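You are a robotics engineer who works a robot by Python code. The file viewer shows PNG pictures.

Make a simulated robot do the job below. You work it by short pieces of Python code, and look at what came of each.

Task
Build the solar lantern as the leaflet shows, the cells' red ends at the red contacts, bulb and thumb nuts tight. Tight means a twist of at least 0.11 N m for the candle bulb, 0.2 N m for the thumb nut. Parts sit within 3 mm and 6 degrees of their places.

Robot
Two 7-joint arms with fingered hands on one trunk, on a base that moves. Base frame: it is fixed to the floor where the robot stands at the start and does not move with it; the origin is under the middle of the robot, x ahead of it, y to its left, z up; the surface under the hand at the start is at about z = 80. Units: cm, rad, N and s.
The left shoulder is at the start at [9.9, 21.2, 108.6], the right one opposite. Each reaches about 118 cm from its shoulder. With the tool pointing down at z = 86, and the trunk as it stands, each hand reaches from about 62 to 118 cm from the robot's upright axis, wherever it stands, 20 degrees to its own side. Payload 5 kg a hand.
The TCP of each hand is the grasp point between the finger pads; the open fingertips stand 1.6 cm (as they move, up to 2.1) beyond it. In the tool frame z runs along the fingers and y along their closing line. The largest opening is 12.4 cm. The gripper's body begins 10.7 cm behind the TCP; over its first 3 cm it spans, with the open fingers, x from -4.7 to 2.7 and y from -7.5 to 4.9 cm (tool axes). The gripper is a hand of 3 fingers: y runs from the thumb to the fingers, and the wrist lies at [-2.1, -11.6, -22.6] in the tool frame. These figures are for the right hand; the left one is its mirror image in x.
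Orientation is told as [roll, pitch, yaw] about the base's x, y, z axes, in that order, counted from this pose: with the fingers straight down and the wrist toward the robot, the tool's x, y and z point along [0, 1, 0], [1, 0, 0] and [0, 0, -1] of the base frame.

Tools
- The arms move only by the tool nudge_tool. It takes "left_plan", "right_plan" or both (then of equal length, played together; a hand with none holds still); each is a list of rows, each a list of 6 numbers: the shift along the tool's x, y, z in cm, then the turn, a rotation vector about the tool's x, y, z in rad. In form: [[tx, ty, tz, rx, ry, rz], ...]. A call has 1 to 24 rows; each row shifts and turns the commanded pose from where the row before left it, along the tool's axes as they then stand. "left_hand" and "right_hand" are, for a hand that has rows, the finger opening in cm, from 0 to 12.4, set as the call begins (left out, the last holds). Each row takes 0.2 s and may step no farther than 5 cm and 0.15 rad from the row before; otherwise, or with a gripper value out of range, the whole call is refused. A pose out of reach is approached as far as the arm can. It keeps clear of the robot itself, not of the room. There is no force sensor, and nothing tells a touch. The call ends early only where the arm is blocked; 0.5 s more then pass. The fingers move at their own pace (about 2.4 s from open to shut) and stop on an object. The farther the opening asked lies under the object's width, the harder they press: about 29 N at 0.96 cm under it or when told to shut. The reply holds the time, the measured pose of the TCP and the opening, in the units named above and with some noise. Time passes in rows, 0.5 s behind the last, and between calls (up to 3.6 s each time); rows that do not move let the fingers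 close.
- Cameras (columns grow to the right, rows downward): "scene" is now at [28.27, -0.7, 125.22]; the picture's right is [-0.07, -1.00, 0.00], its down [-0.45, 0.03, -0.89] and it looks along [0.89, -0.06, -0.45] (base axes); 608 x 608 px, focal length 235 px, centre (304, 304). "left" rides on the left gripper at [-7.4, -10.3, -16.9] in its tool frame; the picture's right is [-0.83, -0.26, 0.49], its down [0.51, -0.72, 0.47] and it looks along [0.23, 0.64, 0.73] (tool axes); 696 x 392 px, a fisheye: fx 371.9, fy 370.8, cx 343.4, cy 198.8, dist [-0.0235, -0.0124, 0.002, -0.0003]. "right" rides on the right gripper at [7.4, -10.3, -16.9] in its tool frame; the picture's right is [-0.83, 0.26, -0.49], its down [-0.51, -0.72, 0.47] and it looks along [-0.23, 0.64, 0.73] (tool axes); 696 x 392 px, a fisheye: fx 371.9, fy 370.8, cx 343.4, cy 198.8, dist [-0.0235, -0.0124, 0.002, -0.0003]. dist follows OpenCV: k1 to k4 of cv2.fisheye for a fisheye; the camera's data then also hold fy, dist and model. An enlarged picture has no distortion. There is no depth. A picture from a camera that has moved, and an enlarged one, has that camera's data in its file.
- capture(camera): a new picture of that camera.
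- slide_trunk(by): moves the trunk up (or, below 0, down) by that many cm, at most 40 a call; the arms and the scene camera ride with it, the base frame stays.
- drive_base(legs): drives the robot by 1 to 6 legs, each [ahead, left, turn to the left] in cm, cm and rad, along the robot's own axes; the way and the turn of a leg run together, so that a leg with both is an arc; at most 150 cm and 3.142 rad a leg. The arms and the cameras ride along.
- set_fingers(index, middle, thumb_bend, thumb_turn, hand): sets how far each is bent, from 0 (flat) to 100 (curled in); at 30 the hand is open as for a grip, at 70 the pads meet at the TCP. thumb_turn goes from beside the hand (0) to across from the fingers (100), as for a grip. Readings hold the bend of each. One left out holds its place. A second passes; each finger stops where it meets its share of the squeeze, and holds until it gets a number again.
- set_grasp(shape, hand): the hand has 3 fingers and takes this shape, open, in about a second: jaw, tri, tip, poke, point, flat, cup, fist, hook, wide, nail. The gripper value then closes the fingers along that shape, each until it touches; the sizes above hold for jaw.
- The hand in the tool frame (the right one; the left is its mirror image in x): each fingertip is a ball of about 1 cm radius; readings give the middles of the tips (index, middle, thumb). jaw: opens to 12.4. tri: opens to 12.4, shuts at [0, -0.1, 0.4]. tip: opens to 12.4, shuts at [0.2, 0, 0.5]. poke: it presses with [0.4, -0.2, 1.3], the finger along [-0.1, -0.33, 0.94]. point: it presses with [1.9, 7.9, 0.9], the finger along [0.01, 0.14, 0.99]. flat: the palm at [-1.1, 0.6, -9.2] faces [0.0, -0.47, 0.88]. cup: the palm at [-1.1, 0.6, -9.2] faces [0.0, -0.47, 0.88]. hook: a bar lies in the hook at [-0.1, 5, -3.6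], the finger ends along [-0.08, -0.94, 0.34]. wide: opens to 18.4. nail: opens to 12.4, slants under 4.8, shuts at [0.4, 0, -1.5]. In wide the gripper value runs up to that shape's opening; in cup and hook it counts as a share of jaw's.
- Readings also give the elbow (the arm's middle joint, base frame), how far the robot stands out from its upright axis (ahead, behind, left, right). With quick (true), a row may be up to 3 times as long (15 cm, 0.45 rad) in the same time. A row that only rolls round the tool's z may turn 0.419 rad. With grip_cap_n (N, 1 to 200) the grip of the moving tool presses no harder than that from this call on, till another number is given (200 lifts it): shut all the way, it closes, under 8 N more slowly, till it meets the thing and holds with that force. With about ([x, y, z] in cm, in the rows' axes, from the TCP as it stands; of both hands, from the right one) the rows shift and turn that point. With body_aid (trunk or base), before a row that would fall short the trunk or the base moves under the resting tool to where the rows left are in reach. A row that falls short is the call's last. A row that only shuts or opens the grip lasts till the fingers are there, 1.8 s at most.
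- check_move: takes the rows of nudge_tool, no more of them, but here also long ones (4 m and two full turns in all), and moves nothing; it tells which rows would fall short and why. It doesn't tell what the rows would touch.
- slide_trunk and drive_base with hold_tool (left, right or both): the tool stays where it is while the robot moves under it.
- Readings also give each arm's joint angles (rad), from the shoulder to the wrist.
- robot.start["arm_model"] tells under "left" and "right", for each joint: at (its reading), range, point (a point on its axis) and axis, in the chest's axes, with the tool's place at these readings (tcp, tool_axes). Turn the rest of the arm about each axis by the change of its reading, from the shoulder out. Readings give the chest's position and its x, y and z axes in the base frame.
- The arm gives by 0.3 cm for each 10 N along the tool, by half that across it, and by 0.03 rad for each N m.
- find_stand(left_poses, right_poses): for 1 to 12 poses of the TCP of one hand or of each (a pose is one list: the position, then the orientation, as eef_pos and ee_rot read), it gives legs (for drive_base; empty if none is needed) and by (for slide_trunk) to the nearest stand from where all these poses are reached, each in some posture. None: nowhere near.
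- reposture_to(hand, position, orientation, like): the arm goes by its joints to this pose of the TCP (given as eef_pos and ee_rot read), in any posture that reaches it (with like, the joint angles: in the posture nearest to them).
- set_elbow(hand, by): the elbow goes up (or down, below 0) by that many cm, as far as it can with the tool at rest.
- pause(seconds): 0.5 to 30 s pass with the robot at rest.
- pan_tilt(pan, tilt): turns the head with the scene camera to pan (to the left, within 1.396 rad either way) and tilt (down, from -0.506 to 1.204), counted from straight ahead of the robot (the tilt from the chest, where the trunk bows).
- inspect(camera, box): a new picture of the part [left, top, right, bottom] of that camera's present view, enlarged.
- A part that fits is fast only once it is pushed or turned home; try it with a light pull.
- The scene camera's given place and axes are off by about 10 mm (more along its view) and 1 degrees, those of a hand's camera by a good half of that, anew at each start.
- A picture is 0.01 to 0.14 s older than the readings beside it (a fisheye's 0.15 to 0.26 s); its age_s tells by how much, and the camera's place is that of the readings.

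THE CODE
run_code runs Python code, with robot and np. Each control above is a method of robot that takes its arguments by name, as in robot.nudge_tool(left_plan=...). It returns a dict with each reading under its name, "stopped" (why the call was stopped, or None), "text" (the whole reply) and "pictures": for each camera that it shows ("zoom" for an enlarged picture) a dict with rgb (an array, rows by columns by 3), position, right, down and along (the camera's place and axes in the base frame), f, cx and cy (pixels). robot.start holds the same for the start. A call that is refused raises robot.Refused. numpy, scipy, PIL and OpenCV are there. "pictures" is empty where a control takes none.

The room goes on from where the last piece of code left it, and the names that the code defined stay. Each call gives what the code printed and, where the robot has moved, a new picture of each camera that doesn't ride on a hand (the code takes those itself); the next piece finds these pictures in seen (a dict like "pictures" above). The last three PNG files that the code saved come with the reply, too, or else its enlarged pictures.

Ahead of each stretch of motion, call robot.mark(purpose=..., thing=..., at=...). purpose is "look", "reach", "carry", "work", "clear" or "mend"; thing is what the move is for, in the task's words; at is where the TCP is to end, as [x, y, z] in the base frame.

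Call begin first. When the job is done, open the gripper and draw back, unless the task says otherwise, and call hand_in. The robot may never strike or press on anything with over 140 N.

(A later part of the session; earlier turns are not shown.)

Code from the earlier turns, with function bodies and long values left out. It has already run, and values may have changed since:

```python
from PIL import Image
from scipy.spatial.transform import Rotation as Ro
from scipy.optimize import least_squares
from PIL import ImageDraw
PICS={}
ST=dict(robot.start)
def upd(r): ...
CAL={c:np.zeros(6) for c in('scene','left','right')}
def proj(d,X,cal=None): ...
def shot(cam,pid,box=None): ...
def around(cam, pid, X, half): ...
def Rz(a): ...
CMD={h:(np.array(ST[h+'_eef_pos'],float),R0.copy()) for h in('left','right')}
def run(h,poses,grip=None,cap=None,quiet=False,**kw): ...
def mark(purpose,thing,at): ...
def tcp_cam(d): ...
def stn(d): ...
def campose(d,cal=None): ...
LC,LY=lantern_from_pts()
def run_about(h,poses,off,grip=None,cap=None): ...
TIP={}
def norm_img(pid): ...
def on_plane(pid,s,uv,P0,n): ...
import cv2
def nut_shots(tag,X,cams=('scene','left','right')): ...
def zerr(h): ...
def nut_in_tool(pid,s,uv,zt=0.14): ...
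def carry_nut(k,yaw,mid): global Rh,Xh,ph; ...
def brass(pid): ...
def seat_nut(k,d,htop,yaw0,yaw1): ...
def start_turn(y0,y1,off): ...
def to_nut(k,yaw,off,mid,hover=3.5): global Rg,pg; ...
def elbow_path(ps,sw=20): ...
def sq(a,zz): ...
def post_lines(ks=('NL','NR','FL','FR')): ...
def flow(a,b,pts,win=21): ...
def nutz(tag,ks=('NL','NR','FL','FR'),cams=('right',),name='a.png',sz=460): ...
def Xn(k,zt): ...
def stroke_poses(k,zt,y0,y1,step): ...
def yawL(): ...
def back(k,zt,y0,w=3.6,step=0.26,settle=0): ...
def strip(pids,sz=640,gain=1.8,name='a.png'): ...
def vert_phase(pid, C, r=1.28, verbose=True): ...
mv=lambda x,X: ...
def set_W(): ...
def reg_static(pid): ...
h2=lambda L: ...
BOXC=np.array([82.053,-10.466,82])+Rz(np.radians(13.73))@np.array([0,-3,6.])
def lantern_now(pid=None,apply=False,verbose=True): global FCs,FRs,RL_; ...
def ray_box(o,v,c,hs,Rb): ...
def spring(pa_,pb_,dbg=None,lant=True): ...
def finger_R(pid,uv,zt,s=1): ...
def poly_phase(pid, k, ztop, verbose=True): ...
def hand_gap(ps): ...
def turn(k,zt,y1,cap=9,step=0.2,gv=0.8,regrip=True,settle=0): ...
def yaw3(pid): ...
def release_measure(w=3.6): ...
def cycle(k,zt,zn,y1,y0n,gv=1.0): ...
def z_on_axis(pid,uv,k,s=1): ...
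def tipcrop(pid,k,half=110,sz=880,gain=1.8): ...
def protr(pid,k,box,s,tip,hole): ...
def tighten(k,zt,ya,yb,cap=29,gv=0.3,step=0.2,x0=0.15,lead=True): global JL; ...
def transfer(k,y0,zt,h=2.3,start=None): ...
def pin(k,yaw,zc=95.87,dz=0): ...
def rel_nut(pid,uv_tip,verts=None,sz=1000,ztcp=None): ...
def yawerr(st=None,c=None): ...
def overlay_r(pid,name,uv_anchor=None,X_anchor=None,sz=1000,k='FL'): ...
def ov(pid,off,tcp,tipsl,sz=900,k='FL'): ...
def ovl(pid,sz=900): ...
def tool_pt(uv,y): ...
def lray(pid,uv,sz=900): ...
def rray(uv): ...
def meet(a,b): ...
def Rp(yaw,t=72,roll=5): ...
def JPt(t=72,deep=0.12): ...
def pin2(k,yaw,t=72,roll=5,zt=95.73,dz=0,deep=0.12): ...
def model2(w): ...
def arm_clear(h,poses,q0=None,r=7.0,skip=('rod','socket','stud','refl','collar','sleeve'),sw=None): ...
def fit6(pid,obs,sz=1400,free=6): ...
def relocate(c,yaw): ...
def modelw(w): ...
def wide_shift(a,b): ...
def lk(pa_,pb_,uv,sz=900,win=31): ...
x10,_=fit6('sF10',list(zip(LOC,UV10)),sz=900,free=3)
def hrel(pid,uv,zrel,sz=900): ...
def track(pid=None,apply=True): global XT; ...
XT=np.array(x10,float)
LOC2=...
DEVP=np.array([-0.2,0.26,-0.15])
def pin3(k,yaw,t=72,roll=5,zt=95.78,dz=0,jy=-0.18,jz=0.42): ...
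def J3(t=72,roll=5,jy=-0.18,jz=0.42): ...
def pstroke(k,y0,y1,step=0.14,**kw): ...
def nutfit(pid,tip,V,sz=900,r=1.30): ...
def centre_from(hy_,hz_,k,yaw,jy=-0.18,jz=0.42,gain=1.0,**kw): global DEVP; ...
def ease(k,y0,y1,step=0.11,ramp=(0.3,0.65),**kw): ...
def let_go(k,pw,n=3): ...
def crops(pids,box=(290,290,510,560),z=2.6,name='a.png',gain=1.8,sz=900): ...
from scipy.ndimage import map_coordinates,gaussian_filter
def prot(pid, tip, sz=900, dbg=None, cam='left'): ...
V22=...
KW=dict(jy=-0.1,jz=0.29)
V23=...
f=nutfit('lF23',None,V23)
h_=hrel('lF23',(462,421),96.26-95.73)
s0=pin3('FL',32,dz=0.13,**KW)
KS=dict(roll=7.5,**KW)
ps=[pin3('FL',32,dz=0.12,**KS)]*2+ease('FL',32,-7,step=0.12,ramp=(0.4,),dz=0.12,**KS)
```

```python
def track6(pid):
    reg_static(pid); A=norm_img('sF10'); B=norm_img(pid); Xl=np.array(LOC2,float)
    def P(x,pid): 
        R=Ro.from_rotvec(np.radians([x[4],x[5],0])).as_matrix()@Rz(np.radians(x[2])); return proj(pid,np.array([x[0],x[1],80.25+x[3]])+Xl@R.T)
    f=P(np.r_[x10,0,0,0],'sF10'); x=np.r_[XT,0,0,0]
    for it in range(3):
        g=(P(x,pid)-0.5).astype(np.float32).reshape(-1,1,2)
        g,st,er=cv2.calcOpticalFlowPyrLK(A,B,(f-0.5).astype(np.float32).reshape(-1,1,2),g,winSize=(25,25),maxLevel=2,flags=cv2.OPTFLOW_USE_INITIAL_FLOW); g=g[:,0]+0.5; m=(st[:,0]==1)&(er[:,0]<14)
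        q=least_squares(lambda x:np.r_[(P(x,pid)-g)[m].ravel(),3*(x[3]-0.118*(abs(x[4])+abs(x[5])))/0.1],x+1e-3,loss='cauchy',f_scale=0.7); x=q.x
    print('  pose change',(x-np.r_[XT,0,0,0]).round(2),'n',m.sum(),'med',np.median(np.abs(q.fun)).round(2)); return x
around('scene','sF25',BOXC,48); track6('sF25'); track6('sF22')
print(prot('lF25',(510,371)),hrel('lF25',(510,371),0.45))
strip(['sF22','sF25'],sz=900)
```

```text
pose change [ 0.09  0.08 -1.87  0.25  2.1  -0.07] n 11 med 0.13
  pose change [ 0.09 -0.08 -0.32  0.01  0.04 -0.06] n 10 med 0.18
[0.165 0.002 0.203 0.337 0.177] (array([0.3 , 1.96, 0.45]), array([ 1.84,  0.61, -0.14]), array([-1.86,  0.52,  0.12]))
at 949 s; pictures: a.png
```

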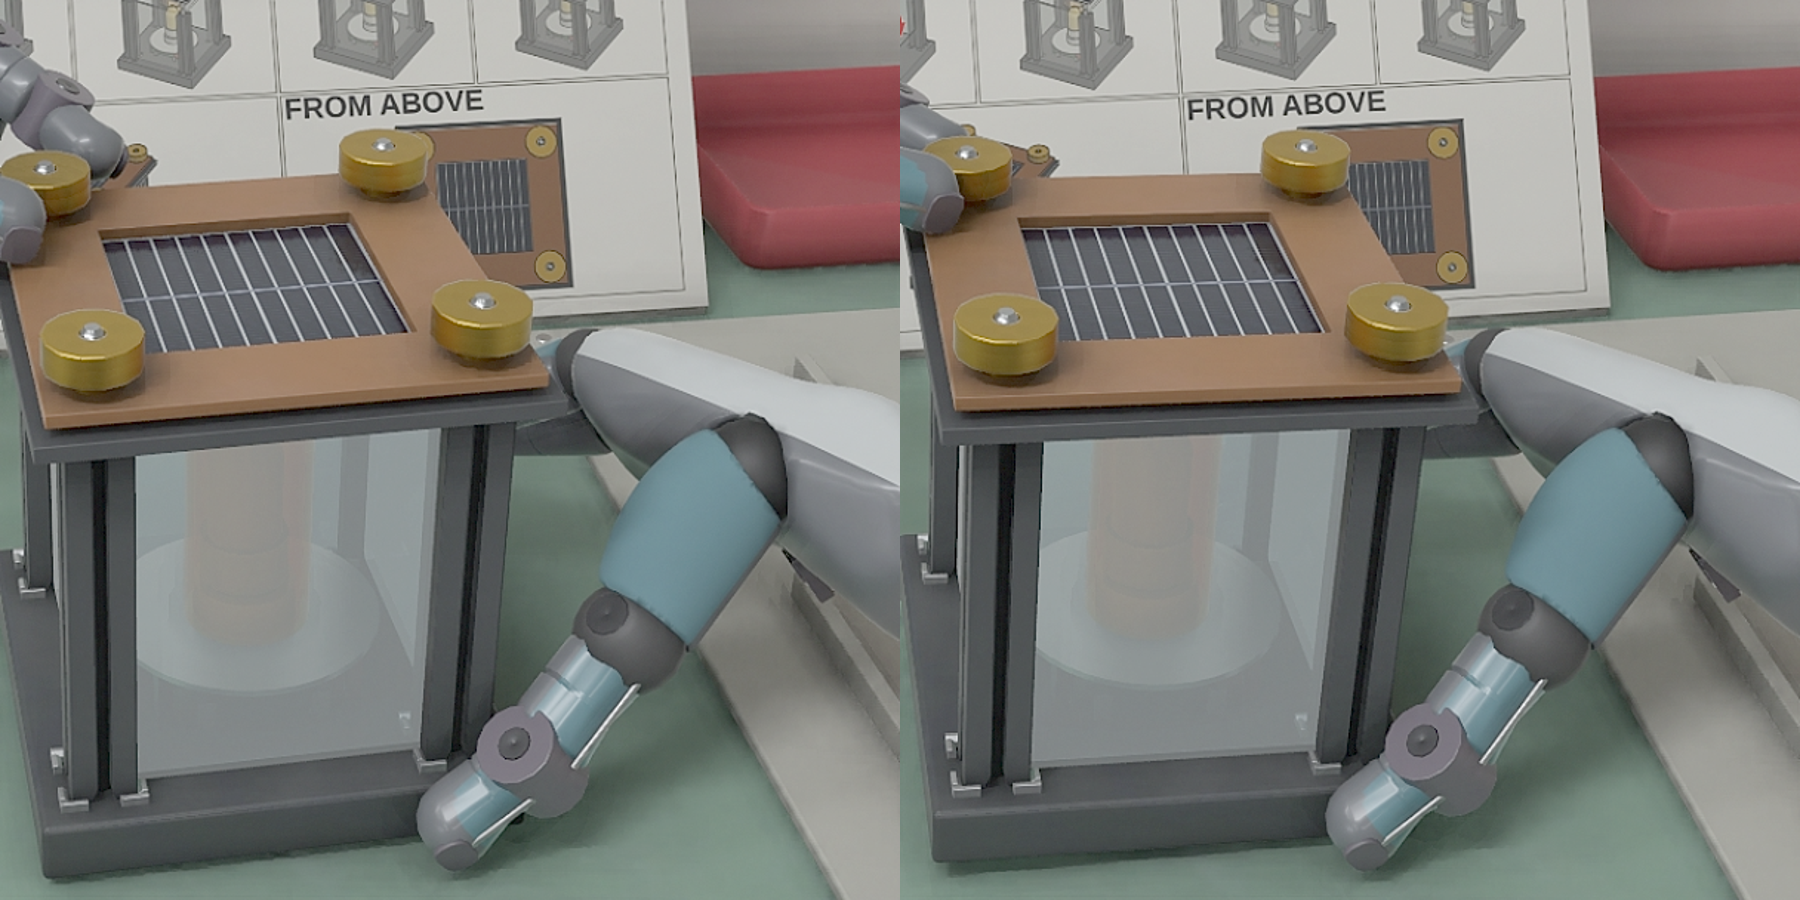

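```python
mark('mend','thumb nut',CMD['left'][0])
r=run('left',[CMD['left']]*2,cap=8); print(ST['left_fingertips'])
around('scene','sF26',BOXC,48); track6('sF26')
r=run('left',[CMD['left']]*3,grip=3.9); print(ST['left_fingertips'],yawerr())
around('scene','sF27',BOXC,48); track6('sF27'); track('sF27')
print('R',ST['right_width'],ST['right_eef_pos'],ST['right_fingertips'],ST['chest position'])
around('left','lF27',np.array([*TIP['FL'][:2],96.2]),70)
strip(['sF27','lF27'],sz=900)
```

```text
left t 950.3 pos [85.62 -0.54 96.06] err [0.075 1.001 0.26 ] rot err(deg) [-0.559 -0.221  1.626] w 1.17 stopped None
[[-0.29, 1.82, 0.62], [1.17, -0.13, -7.0], [-0.11, -1.82, 0.43]]
  pose change [ 0.34 -0.38 -5.19  0.07 -0.37 -0.14] n 9 med 0.38
left t 952.2 pos [85.57 -1.25 95.52] err [ 0.025  0.291 -0.28 ] rot err(deg) [-0.285 -0.308  1.016] w 3.93 stopped None
[[-0.09, 3.05, 0.56], [1.29, -0.37, -5.68], [-0.02, -3.01, 0.33]] [1.028 1.016]
  pose change [ 0.08  0.14 -1.44  0.    0.    0.03] n 10 med 0.2
  lantern moved [ 0.09  0.14 -1.42] n 9 med 0.17
R 13.29 [81.39, -11.5, 82.11] [[0.65, 7.27, 0.14], [-1.56, 7.57, 0.32], [0.09, -7.63, 0.01]] [8.92, -0.06, 107.28]
at 952 s; pictures: scene, a.png
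```

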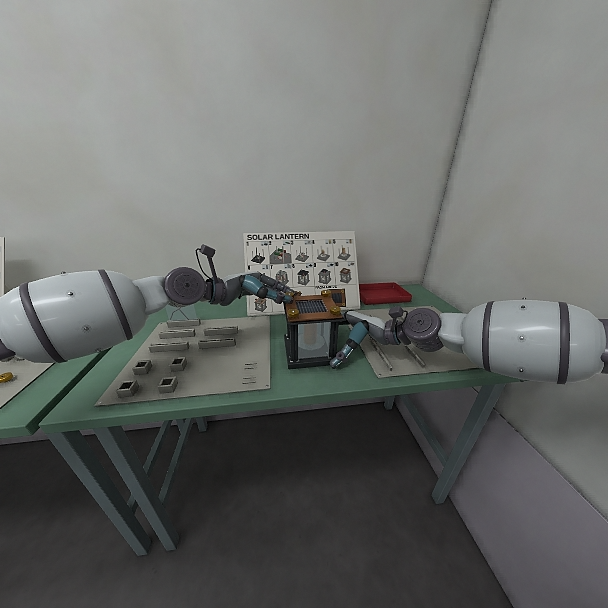

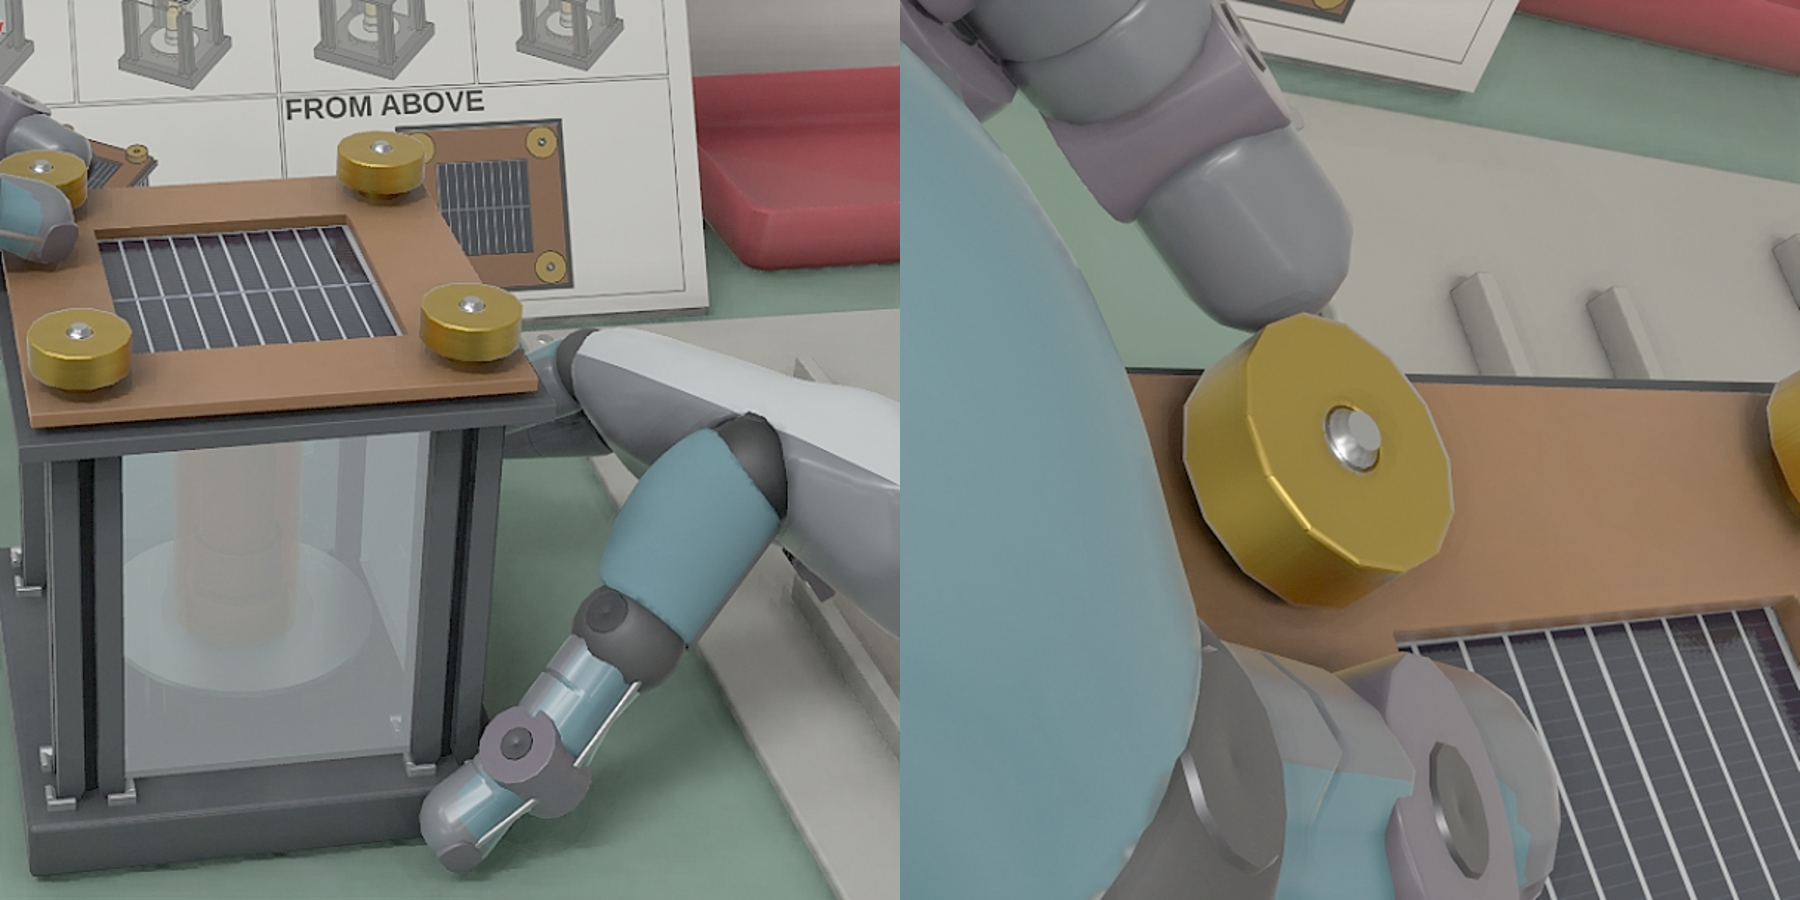

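```python
def vphase(pid,tip,V,sz=900):
    d=PICS[pid]; key=stn(d); sv=CAL.pop(key,None); p,R=tcp_cam(d); s=sz/d['rgb'].shape[1]
    C=on_plane(pid,s,tip,p+np.array([0,0,0.55]),np.array([0,0,1.]))-[0,0,0.17]
    X=np.array([on_plane(pid,s,v,C,np.array([0,0,1.])) for v in V])-C
    if sv is not None: CAL[key]=sv
    a=np.degrees(np.arctan2(X[:,1],X[:,0])); return ((a+12.857)%25.714-12.857).round(1),np.linalg.norm(X,axis=1).round(2)
print('23',vphase('lF23',(462,421),[(341,386),(353,443),(387,500),(436,545)]))
print('27',vphase('lF27',(465,430),[(348,415),(368,476),(408,531),(458,567),(506,571)]))
print('22',vphase('lF22',(451,388),[(350,415),(386,471),(436,510),(482,527)]))
print('19',vphase('lF19',(451,421),[(337,398),(354,456),(391,509),(441,549)]))
print(prot('lF27',(465,430)),hrel('lF27',(465,430),96.26-95.6))
crops(['lF23','lF25','lF27'],box=(300,250,600,600),z=1.95)
```

```text
23 (array([11. , 10. ,  9.1,  9.5]), array([1.29, 1.32, 1.32, 1.31]))
27 (array([7.9, 7.7, 7.5, 7.6, 8.9]), array([1.3 , 1.33, 1.34, 1.34, 1.3 ]))
22 (array([ 8.4,  8.7, 10.1,  9.2]), array([1.27, 1.28, 1.26, 1.29]))
19 (array([-1.9, -1.8, -2.3, -0.9]), array([1.25, 1.28, 1.28, 1.29]))
[0.169 0.    0.204 0.336 0.181] (array([0.16, 0.19, 0.66]), array([ 3.04,  0.44, -0.47]), array([-2.98,  0.44,  0.3 ]))
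at 952 s; pictures: a.png
```

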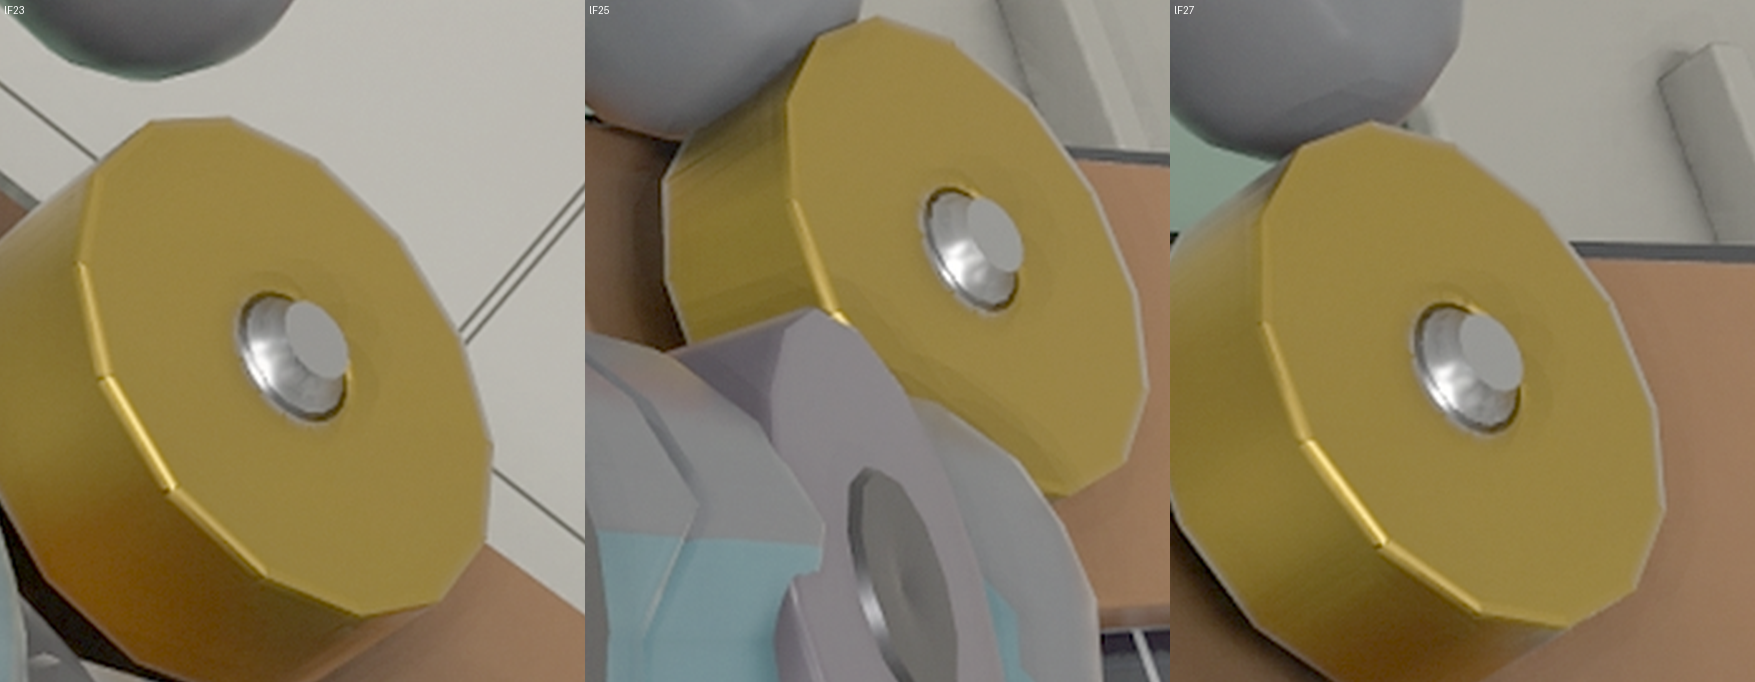

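```python
from scipy.spatial import ConvexHull
def nutsil(pid,tip,ph0=None,sz=900,dbg=None,zrel=0.55):
    d=PICS[pid]; key=stn(d); sv=CAL.pop(key,None); p,R=tcp_cam(d); s=sz/d['rgb'].shape[1]; o=campose(d)[0]
    X0=on_plane(pid,s,tip,p+np.array([0,0,zrel]),np.array([0,0,1.]))
    rgb=d['rgb'].astype(float)+2; g_=[gaussian_filter(np.sqrt(rgb[...,i]),0.7) for i in range(3)]
    ch=gaussian_filter((rgb[...,1]-rgb[...,2])/rgb.sum(2),0.7)
    def S(I,q): return map_coordinates(I,[q[...,1]-0.5,q[...,0]-0.5],order=3)
    def verts(x):
        a=np.radians(x[3])+np.arange(14)*2*np.pi/14; U=np.c_[np.cos(a),np.sin(a),0*a]
        return proj(d,np.vstack([x[:3]+1.30*U-[0,0,0.015],x[:3]+1.30*U-[0,0,0.895]]))
    tt=np.array([0.15,0.3,0.5,0.7,0.85])
    def samples(x,idx):
        V=verts(x); A=V[idx]; B=V[np.roll(idx,-1)]; P=A[:,None]+(B-A)[:,None]*tt[None,:,None]; e=(B-A)/np.linalg.norm(B-A,axis=1)[:,None]; N=np.c_[e[:,1],-e[:,0]]
        N*=np.sign(((A-V.mean(0))*N).sum(1))[:,None]; return P.reshape(-1,2),np.repeat(N,len(tt),0)
    best=None
    for ph in ([ph0] if ph0 is not None else [-9,0,9]):
        x=np.r_[X0-[0,0,0.16],ph]
        for win in (7,4,2.5,2.5):
            idx=ConvexHull(verts(x)).vertices; P,N=samples(x,idx); rr=np.linspace(-win,win,int(win*8)+1); Q=P[:,None]+rr[None,:,None]*N[:,None]
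            G=np.sqrt(sum(np.gradient(S(I,Q),axis=1)**2 for I in g_)); Cg=-np.gradient(S(ch,Q),axis=1)
            sc_=Cg if win>3 else G
            j=sc_[:,4:-4].argmax(1)+4; e=np.array([(sc_[i,j[i]-4:j[i]+5].clip(0)**2@rr[j[i]-4:j[i]+5])/((sc_[i,j[i]-4:j[i]+5].clip(0)**2).sum()+1e-15) for i in range(len(P))])
            E=P+e[:,None]*N; ok=(S(ch,E-4*N)>0.16)&(S(ch,E+4*N)<S(ch,E-4*N)-0.06)
            f=least_squares(lambda x:((samples(x,idx)[0]-E)*N).sum(1)[ok],x,loss='cauchy',f_scale=0.35,x_scale=[.1,.1,.1,3]); x=f.x
        c=f.cost/ok.sum()
        if best is None or c<best[0]: best=(c,x,E,ok,np.median(np.abs(f.fun)))
    c,x,E,ok,med=best
    # the rod's flat on the nut's axis
    a=np.linspace(0,2*np.pi,72,endpoint=False); U=np.c_[np.cos(a),np.sin(a),0*a]; v=(X0-o)[:2]; v/=np.linalg.norm(v); m=(U[:,:2]@v<0.35)
    c0=np.array([S(rgb[...,i],proj(d,X0[None]))[0] for i in range(3)]); D=gaussian_filter(np.linalg.norm(np.sqrt(rgb)-np.sqrt(c0),axis=2),0.5)
    h=0.16; r=0.2; rr=np.linspace(-0.05,0.05,25); cr=0; w_=np.array([-v[1],v[0],0])
    for it in range(5):
        C=x[:3]+[0,0,h]+cr*w_; I=S(D,proj(d,C+(r+rr)[None,:,None]*U[:,None,:])); g=np.gradient(I,axis=1); j=g[:,3:-3].argmax(1)+3; w=g[np.arange(72),j]
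        e=np.array([(g[i,j[i]-3:j[i]+4].clip(0)**2@rr[j[i]-3:j[i]+4])/((g[i,j[i]-3:j[i]+4].clip(0)**2).sum()+1e-12) for i in range(72)])
        k=np.linalg.norm((C-o)[:2])/(o-C)[2]
        q=least_squares(lambda y:((U[:,:2]@v*y[0]*k+U@w_*y[1]+y[2]-e)*np.minimum(w/np.median(w),1)),[0,0,0],loss='cauchy',f_scale=0.004).x; h+=q[0]; cr+=q[1]; r+=q[2]
    if dbg is not None:
        z=2.2; cc=proj(d,x[:3]-[0,0,0.45]); b=[cc[0]-130,cc[1]-130,cc[0]+130,cc[1]+130]; im=Image.fromarray((255*(d['rgb']/255.)**(1/1.8)).astype(np.uint8)).crop([int(t) for t in b]).resize((int(260*z),)*2,Image.LANCZOS); dr=ImageDraw.Draw(im); b=np.array([int(t) for t in b])
        for u,k_ in zip((E-b[:2])*z,ok): dr.ellipse([u[0]-1,u[1]-1,u[0]+1,u[1]+1],fill=(0,255,255) if k_ else (255,0,0))
        for u in (verts(x)-b[:2])*z: dr.ellipse([u[0]-2,u[1]-2,u[0]+2,u[1]+2],fill=(255,0,255))
        dr.text((4,4),pid,fill=(255,255,255)); dbg.append(np.array(im))
    if sv is not None: CAL[key]=sv
    hz=np.r_[R[:2,2]/max(np.linalg.norm(R[:2,2]),1e-9),0]; hy=np.cross([0,0,1],hz); e=x[:3]-p
    return dict(prot=round(h,4),cr=round(cr,3),r=round(r,3),phase=round((x[3]+12.857)%25.714-12.857,1),hy=round(e@hy,2),hz=round(e@hz,2),tcpz=round(96.09-e[2],2),n=int(ok.sum()),med=round(med,2),rel=e.round(3))
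dbg=[]
for pid,tp in [('lF8',(408,377)),('lF9',(464,430)),('lF10',(472,431)),('lF14',(440,402)),('lF15',(428,412)),('lF16',(463,413)),('lF18',(430,441)),('lF19',(451,421)),('lF22',(451,388)),('lF23',(462,421)),('lF27',(465,430))]:
    print(pid,{k:(float(v) if k!='rel' else '') for k,v in nutsil(pid,tp,dbg=dbg).items()})
Image.fromarray(np.vstack([np.hstack([dbg[i] for i in (2,3,5)]),np.hstack([dbg[i] for i in (7,9,10)])])).save('a.png')
```

```text
lF8 {'prot': 0.1276, 'cr': -0.002, 'r': 0.204, 'phase': 10.2, 'hy': 0.44, 'hz': -0.37, 'tcpz': 95.68, 'n': 63.0, 'med': 0.15, 'rel': ''}
lF9 {'prot': 0.1283, 'cr': -0.001, 'r': 0.203, 'phase': 10.6, 'hy': -0.16, 'hz': 0.19, 'tcpz': 95.63, 'n': 73.0, 'med': 0.17, 'rel': ''}
lF10 {'prot': 0.1282, 'cr': -0.0, 'r': 0.203, 'phase': 10.5, 'hy': -0.07, 'hz': 0.25, 'tcpz': 95.64, 'n': 72.0, 'med': 0.14, 'rel': ''}
lF14 {'prot': 0.1656, 'cr': -0.003, 'r': 0.202, 'phase': -2.8, 'hy': -0.22, 'hz': 0.15, 'tcpz': 95.69, 'n': 73.0, 'med': 0.23, 'rel': ''}
lF15 {'prot': 0.1396, 'cr': -0.002, 'r': 0.2, 'phase': -1.1, 'hy': -0.4, 'hz': -0.07, 'tcpz': 95.47, 'n': 69.0, 'med': 0.12, 'rel': ''}
lF16 {'prot': 0.1399, 'cr': -0.003, 'r': 0.199, 'phase': -1.0, 'hy': -0.3, 'hz': -0.07, 'tcpz': 95.5, 'n': 69.0, 'med': 0.11, 'rel': ''}
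lF18 {'prot': 0.1787, 'cr': -0.003, 'r': 0.201, 'phase': -2.7, 'hy': -0.45, 'hz': 0.17, 'tcpz': 95.68, 'n': 61.0, 'med': 0.2, 'rel': ''}
lF19 {'prot': 0.1496, 'cr': 0.002, 'r': 0.199, 'phase': -2.7, 'hy': -0.15, 'hz': 0.46, 'tcpz': 95.76, 'n': 69.0, 'med': 0.12, 'rel': ''}
lF22 {'prot': 0.1871, 'cr': -0.004, 'r': 0.202, 'phase': 8.8, 'hy': 0.01, 'hz': 0.29, 'tcpz': 95.83, 'n': 73.0, 'med': 0.17, 'rel': ''}
lF23 {'prot': 0.1676, 'cr': 0.001, 'r': 0.2, 'phase': 8.9, 'hy': -0.26, 'hz': 0.01, 'tcpz': 95.71, 'n': 66.0, 'med': 0.1, 'rel': ''}
lF27 {'prot': 0.1868, 'cr': -0.003, 'r': 0.202, 'phase': 7.9, 'hy': 0.21, 'hz': 0.27, 'tcpz': 95.7, 'n': 68.0, 'med': 0.13, 'rel': ''}
at 952 s; pictures: a.png
```

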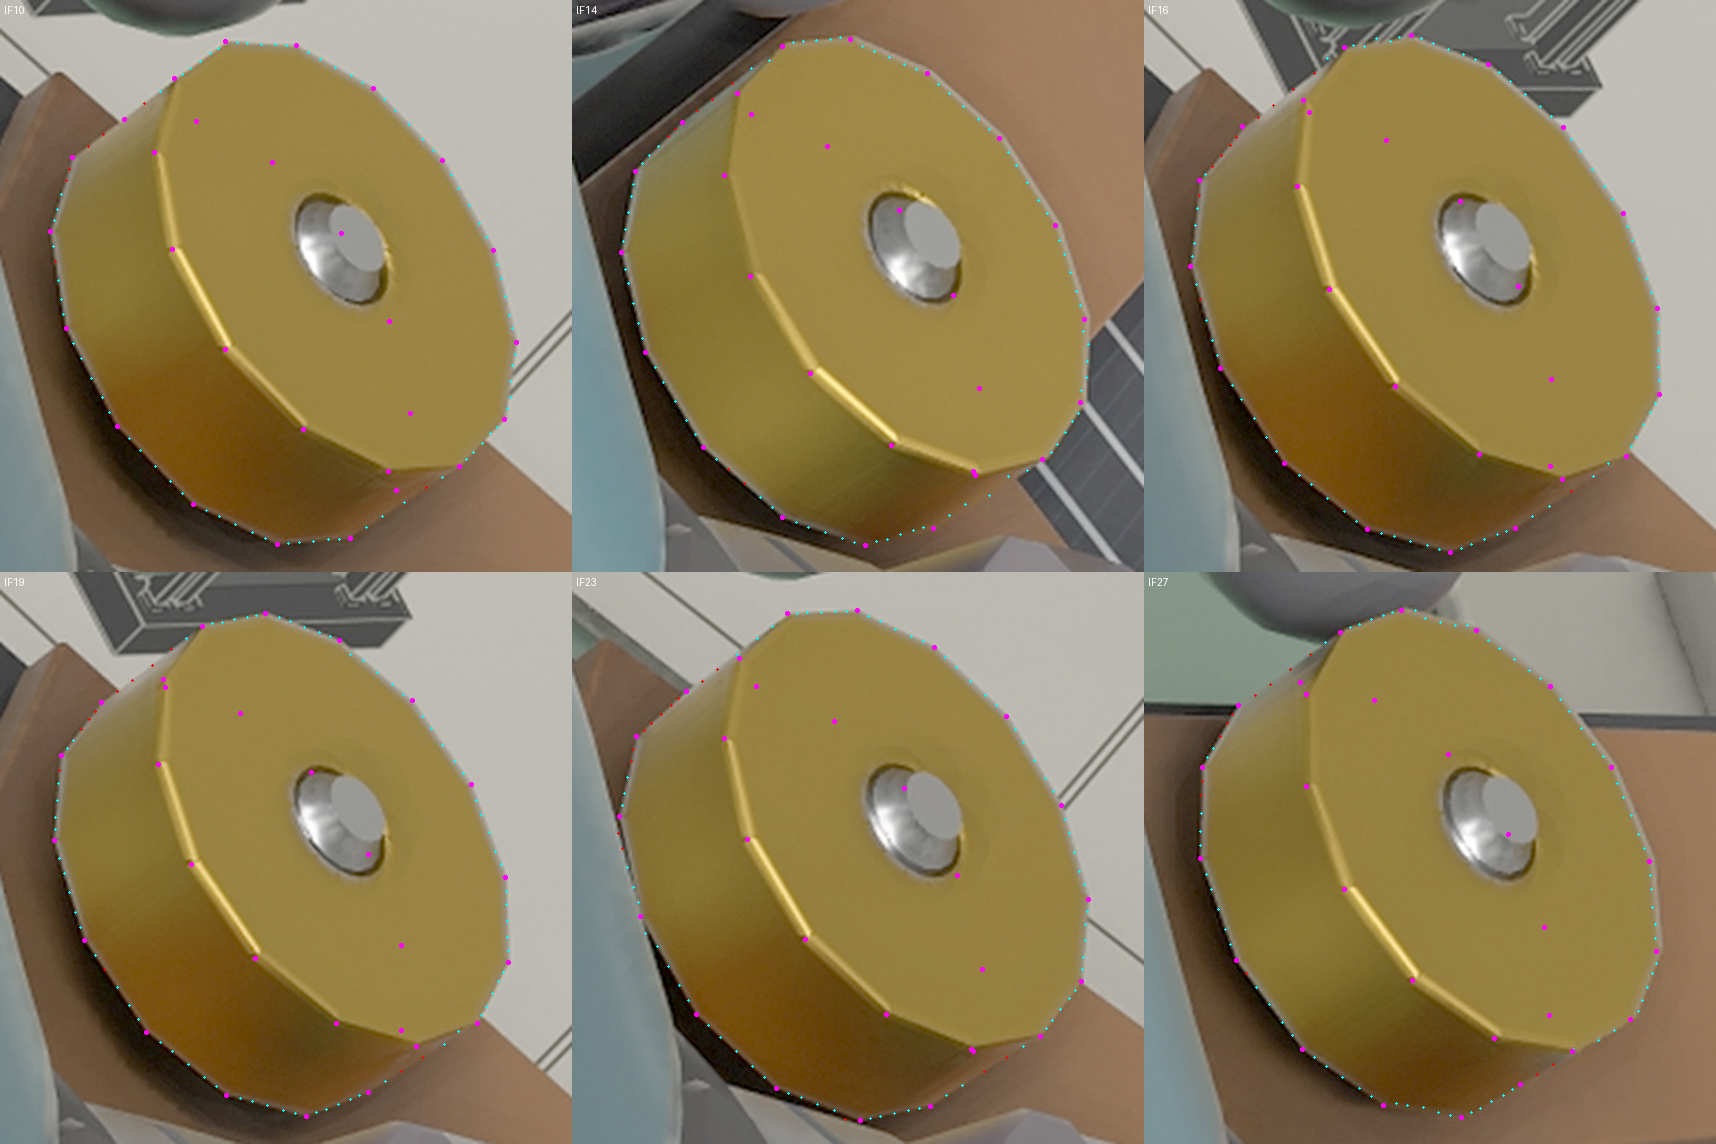

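```python
print(CMD['left'][0],yawL(),ST['time_s'])
f=nutsil('lF27',(465,430)); print(f)
h_=hrel('lF27',(465,430),96.26-95.62); print(h_[0], 'lF24',hrel('lF24',(471,417),96.26-95.62)[0])
centre_from((f['hy']+h_[0][0])/2,(f['hz']+h_[0][1])/2,'FL',-7,gain=0.8)
KW=dict(jy=-0.1,jz=0.15,roll=5.5)
s0=pin3('FL',-4,dz=0.13,**KW); print(s0[0]-CMD['left'][0])
ps=[s0]*7+[pin3('FL',y,dz=0.12,**KW) for y in (-8,-14.5,-21,-27)]
mark('work','thumb nut',ps[-1][0]); r=run_about('left',ps,J3(**KW),grip=0.5,cap=20)
print(ST['left_fingertips'],yawerr(),'R',ST['right_width'],ST['right_eef_pos'],ST['right_fingertips'])
shot('left','lF28w'); around('left','lF28',np.array([*TIP['FL'][:2],96.2]),70); around('right','rF28',np.array([*TIP['FL'][:2],95.6]),35)
around('scene','sF28',BOXC,48); track6('sF28')
strip(['rF28','lF28'],sz=900)
```

```text
[85.545 -1.541 95.8  ] -7.0 952.2
{'prot': np.float64(0.1868), 'cr': np.float64(-0.003), 'r': np.float64(0.202), 'phase': np.float64(7.9), 'hy': np.float64(0.21), 'hz': np.float64(0.27), 'tcpz': np.float64(95.7), 'n': 68, 'med': np.float64(0.13), 'rel': array([ 0.17 , -0.3  ,  0.393])}
[0.17 0.21 0.64] lF24 [-0.06  0.33  0.64]
  DEVP [-0.15  0.33] -> [-0.22  0.36]
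[ 0.249 -0.123  0.074]
left t 954.9 pos [85.75 -1.46 95.72] err [-0.089  0.26  -0.144] rot err(deg) [ 0.109 -0.118  1.202] w 1.82 stopped None
[[-0.32, 1.62, 0.36], [1.36, -0.37, -7.14], [-0.1, -1.87, 0.27]] [1.347 1.202] R 13.08 [81.38, -11.54, 82.13] [[0.65, 7.27, 0.14], [-1.56, 7.57, 0.32], [0.09, -7.63, 0.01]]
  pose change [ 0.01  0.02  0.17  0.01  0.09 -0.01] n 9 med 0.15
at 955 s; pictures: scene, a.png
```

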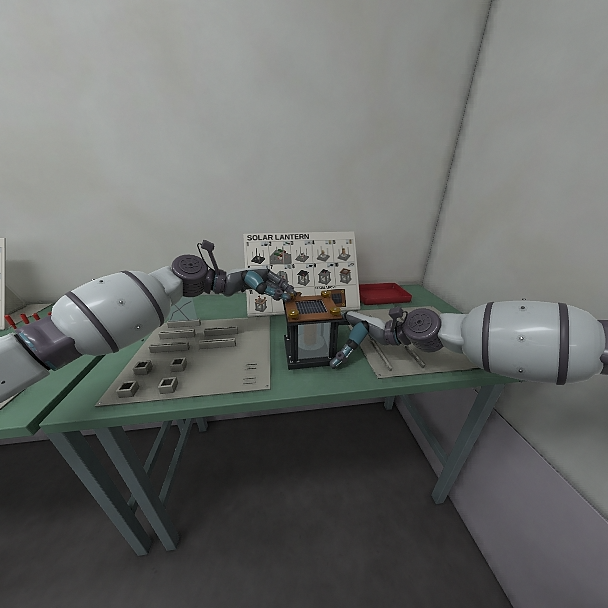

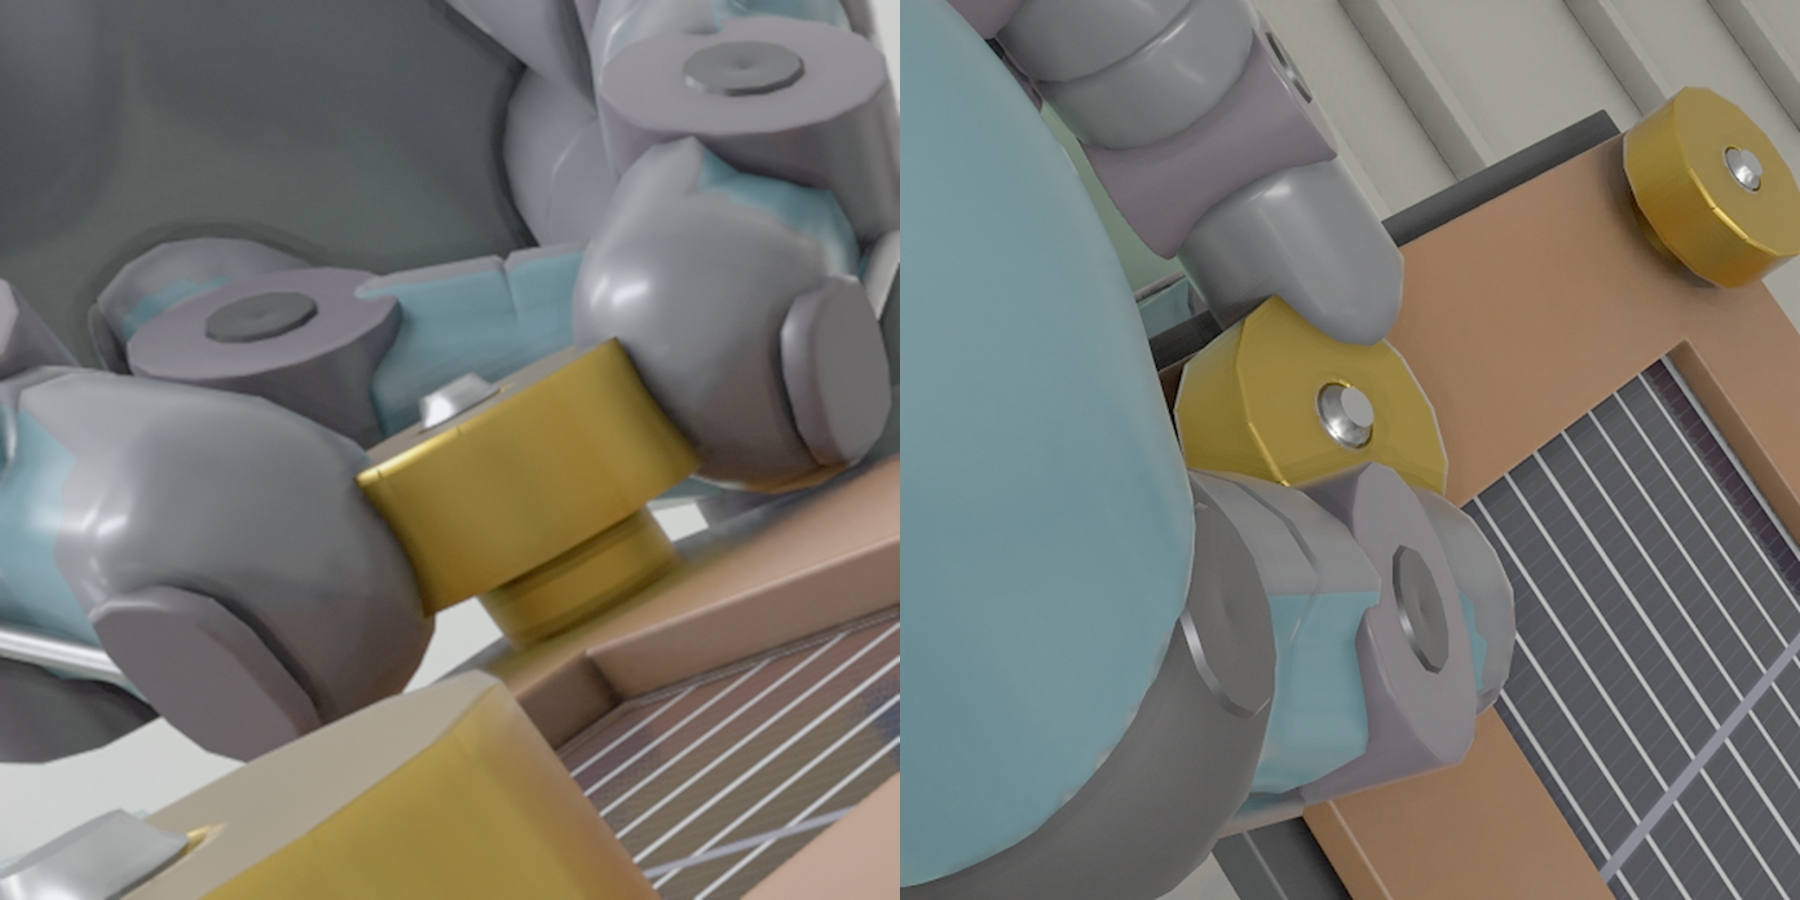

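```python
y1=yawerr(); r=upd(robot.pause(seconds=0.5)); y2=yawerr(); shot('left','lF29w'); around('left','lF29',np.array([*TIP['FL'][:2],96.2]),70)
print('t',ST['time_s'],y1,y2,ST['left_fingertips'],ST['left_width']); spring('lF28w','lF29w')
let_go('FL','lF29w'); print('total',(y1-yawerr())/1.72); b=[k for k in PICS if k.startswith('lw')][-1]; spring('lF28w',b)
around('left','lF30',np.array([*TIP['FL'][:2],96.2]),70); track('sF30')
strip(['lF29','lF30'],sz=900)
```

```text
t 955.4 [1.347 1.202] [1.245 1.38 ] [[-0.32, 1.62, 0.36], [1.36, -0.37, -7.14], [0.03, -1.87, 0.25]] 1.82
  spring n 205 TCP shift [-0.029  0.002  0.006] rot deg [-0.15  -0.022 -0.055] sd 0.01 med 0.047 => twist 0.032 Nm
left t 957.5 pos [85.7  -1.46 95.77] err [-0.139  0.26  -0.094] rot err(deg) [ 0.033 -0.144  0.922] w 3.93 stopped None
  tips [[-0.08, 2.95, 0.47], [1.34, -0.42, -5.63], [0.07, -3.04, 0.35]] readings twist [0.14 0.27] shift [-0.05  0.01  0.05]
  spring n 201 TCP shift [-0.081 -0.078  0.014] rot deg [ 0.023  0.141 -0.268] sd 0.011 med 0.043 => twist 0.156 Nm
total [0.204 0.163]
  spring n 205 TCP shift [-0.114 -0.079  0.034] rot deg [-0.122  0.148 -0.312] sd 0.014 med 0.049 => twist 0.181 Nm
  lantern moved [-0.03  0.07  0.69] n 9 med 0.14
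at 958 s; pictures: scene, a.png
```

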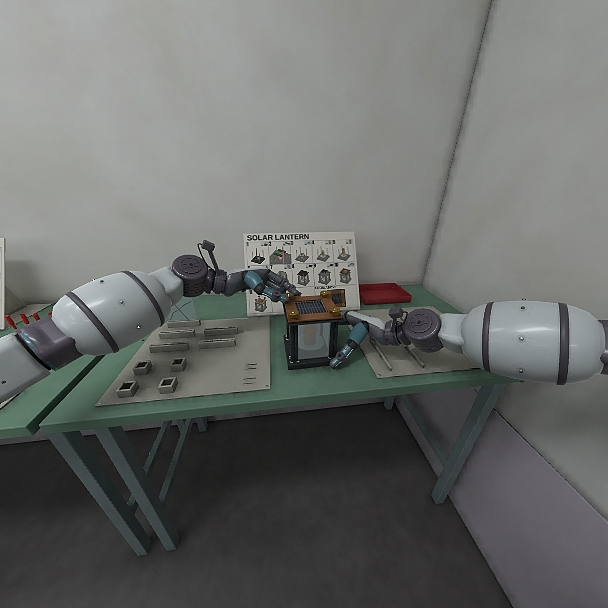

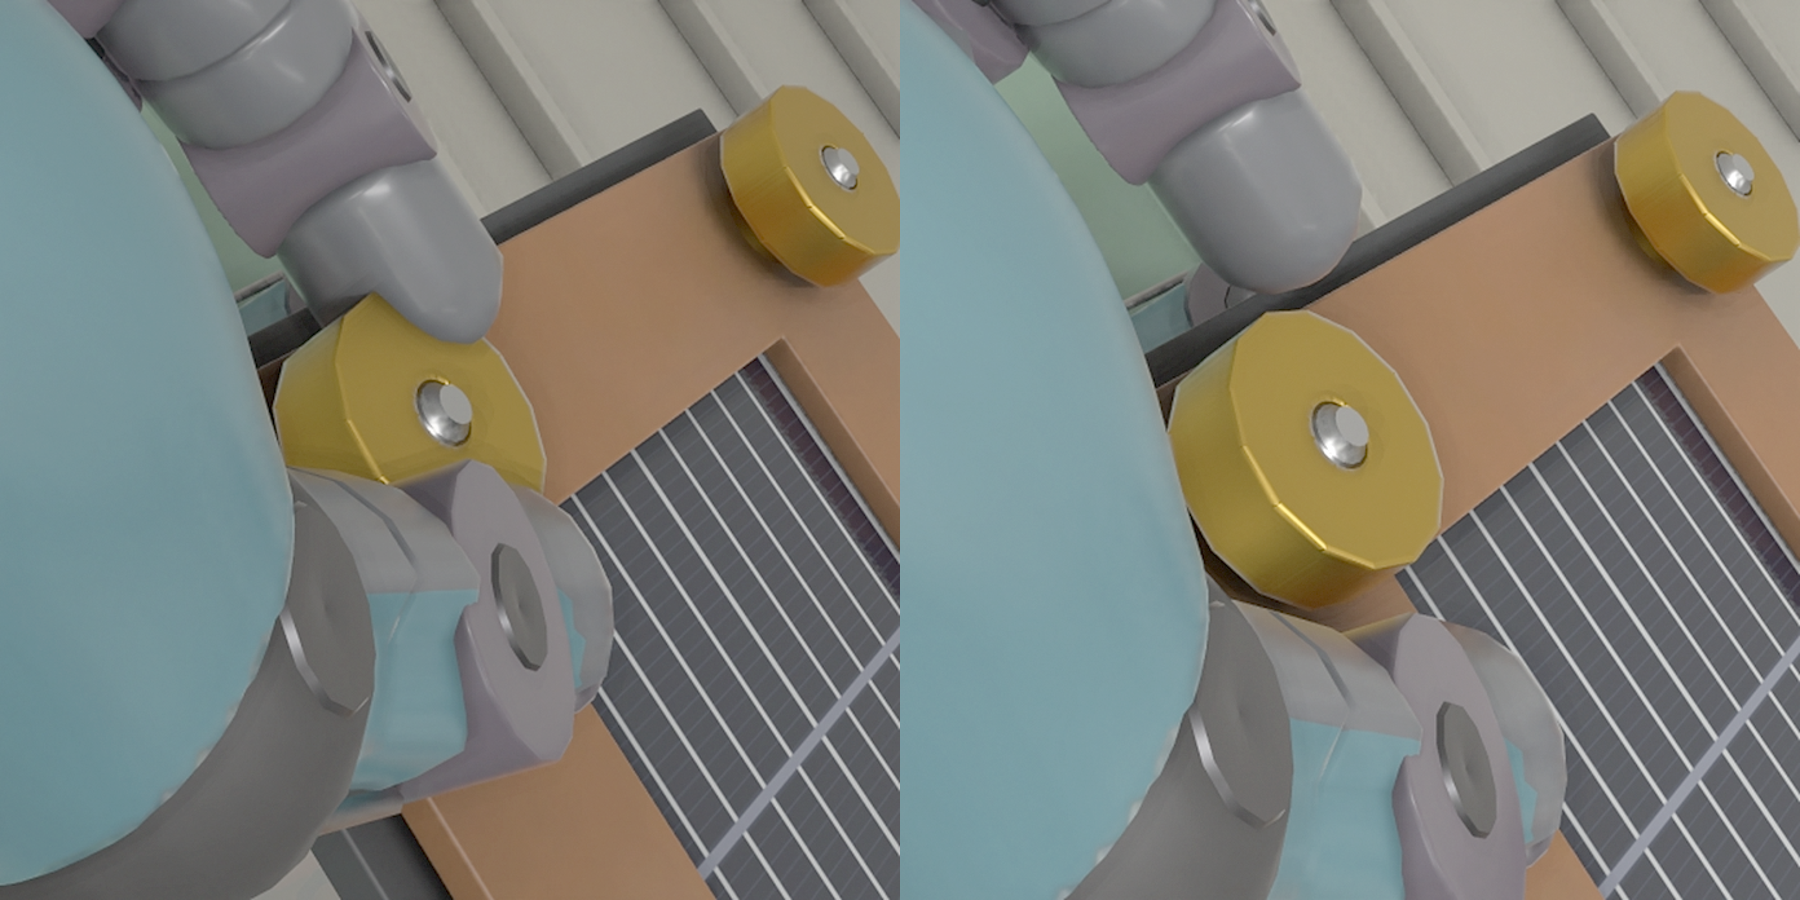

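```python
for pid,tp in [('lF22',(451,388)),('lF27',(465,430)),('lF30',(452,425))]:
    print(pid,{k:(float(v) if k!='rel' else '') for k,v in nutsil(pid,tp).items()},prot(pid,tp))
print(np.degrees(LY))
print('28',vphase('lF28',(457,407),[(341,367),(357,425),(386,479)]),hrel('lF28',(457,407),0.56))
print('29',vphase('lF29',(455,404),[(339,365),(355,424),(384,477)]))
crops(['lF22','lF27','lF30'],box=(380,350,520,490),z=4.2)
crops(['lF28','lF29','lF30'],box=(300,280,560,560),z=2.3,name='b.png')
```

```text
lF22 {'prot': 0.1871, 'cr': -0.004, 'r': 0.202, 'phase': 8.8, 'hy': 0.01, 'hz': 0.29, 'tcpz': 95.83, 'n': 73.0, 'med': 0.17, 'rel': ''} [ 0.166 -0.001  0.202  0.333  0.176]
lF27 {'prot': 0.1868, 'cr': -0.003, 'r': 0.202, 'phase': 7.9, 'hy': 0.21, 'hz': 0.27, 'tcpz': 95.7, 'n': 68.0, 'med': 0.13, 'rel': ''} [0.169 0.    0.204 0.336 0.181]
lF30 {'prot': 0.1596, 'cr': 0.001, 'r': 0.199, 'phase': 1.6, 'hy': -0.34, 'hz': -0.11, 'tcpz': 95.64, 'n': 70.0, 'med': 0.24, 'rel': ''} [ 0.17  -0.     0.202  0.333  0.181]
5.730177104370903
28 (array([0.4, 1.7, 1.3]), array([1.23, 1.19, 1.22])) (array([-0.21,  0.1 ,  0.56]), array([1.64, 0.39, 0.04]), array([-1.85,  0.34,  0.19]))
29 (array([1. , 2.7, 1.7]), array([1.23, 1.2 , 1.23]))
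at 958 s; pictures: a.png, b.png
```

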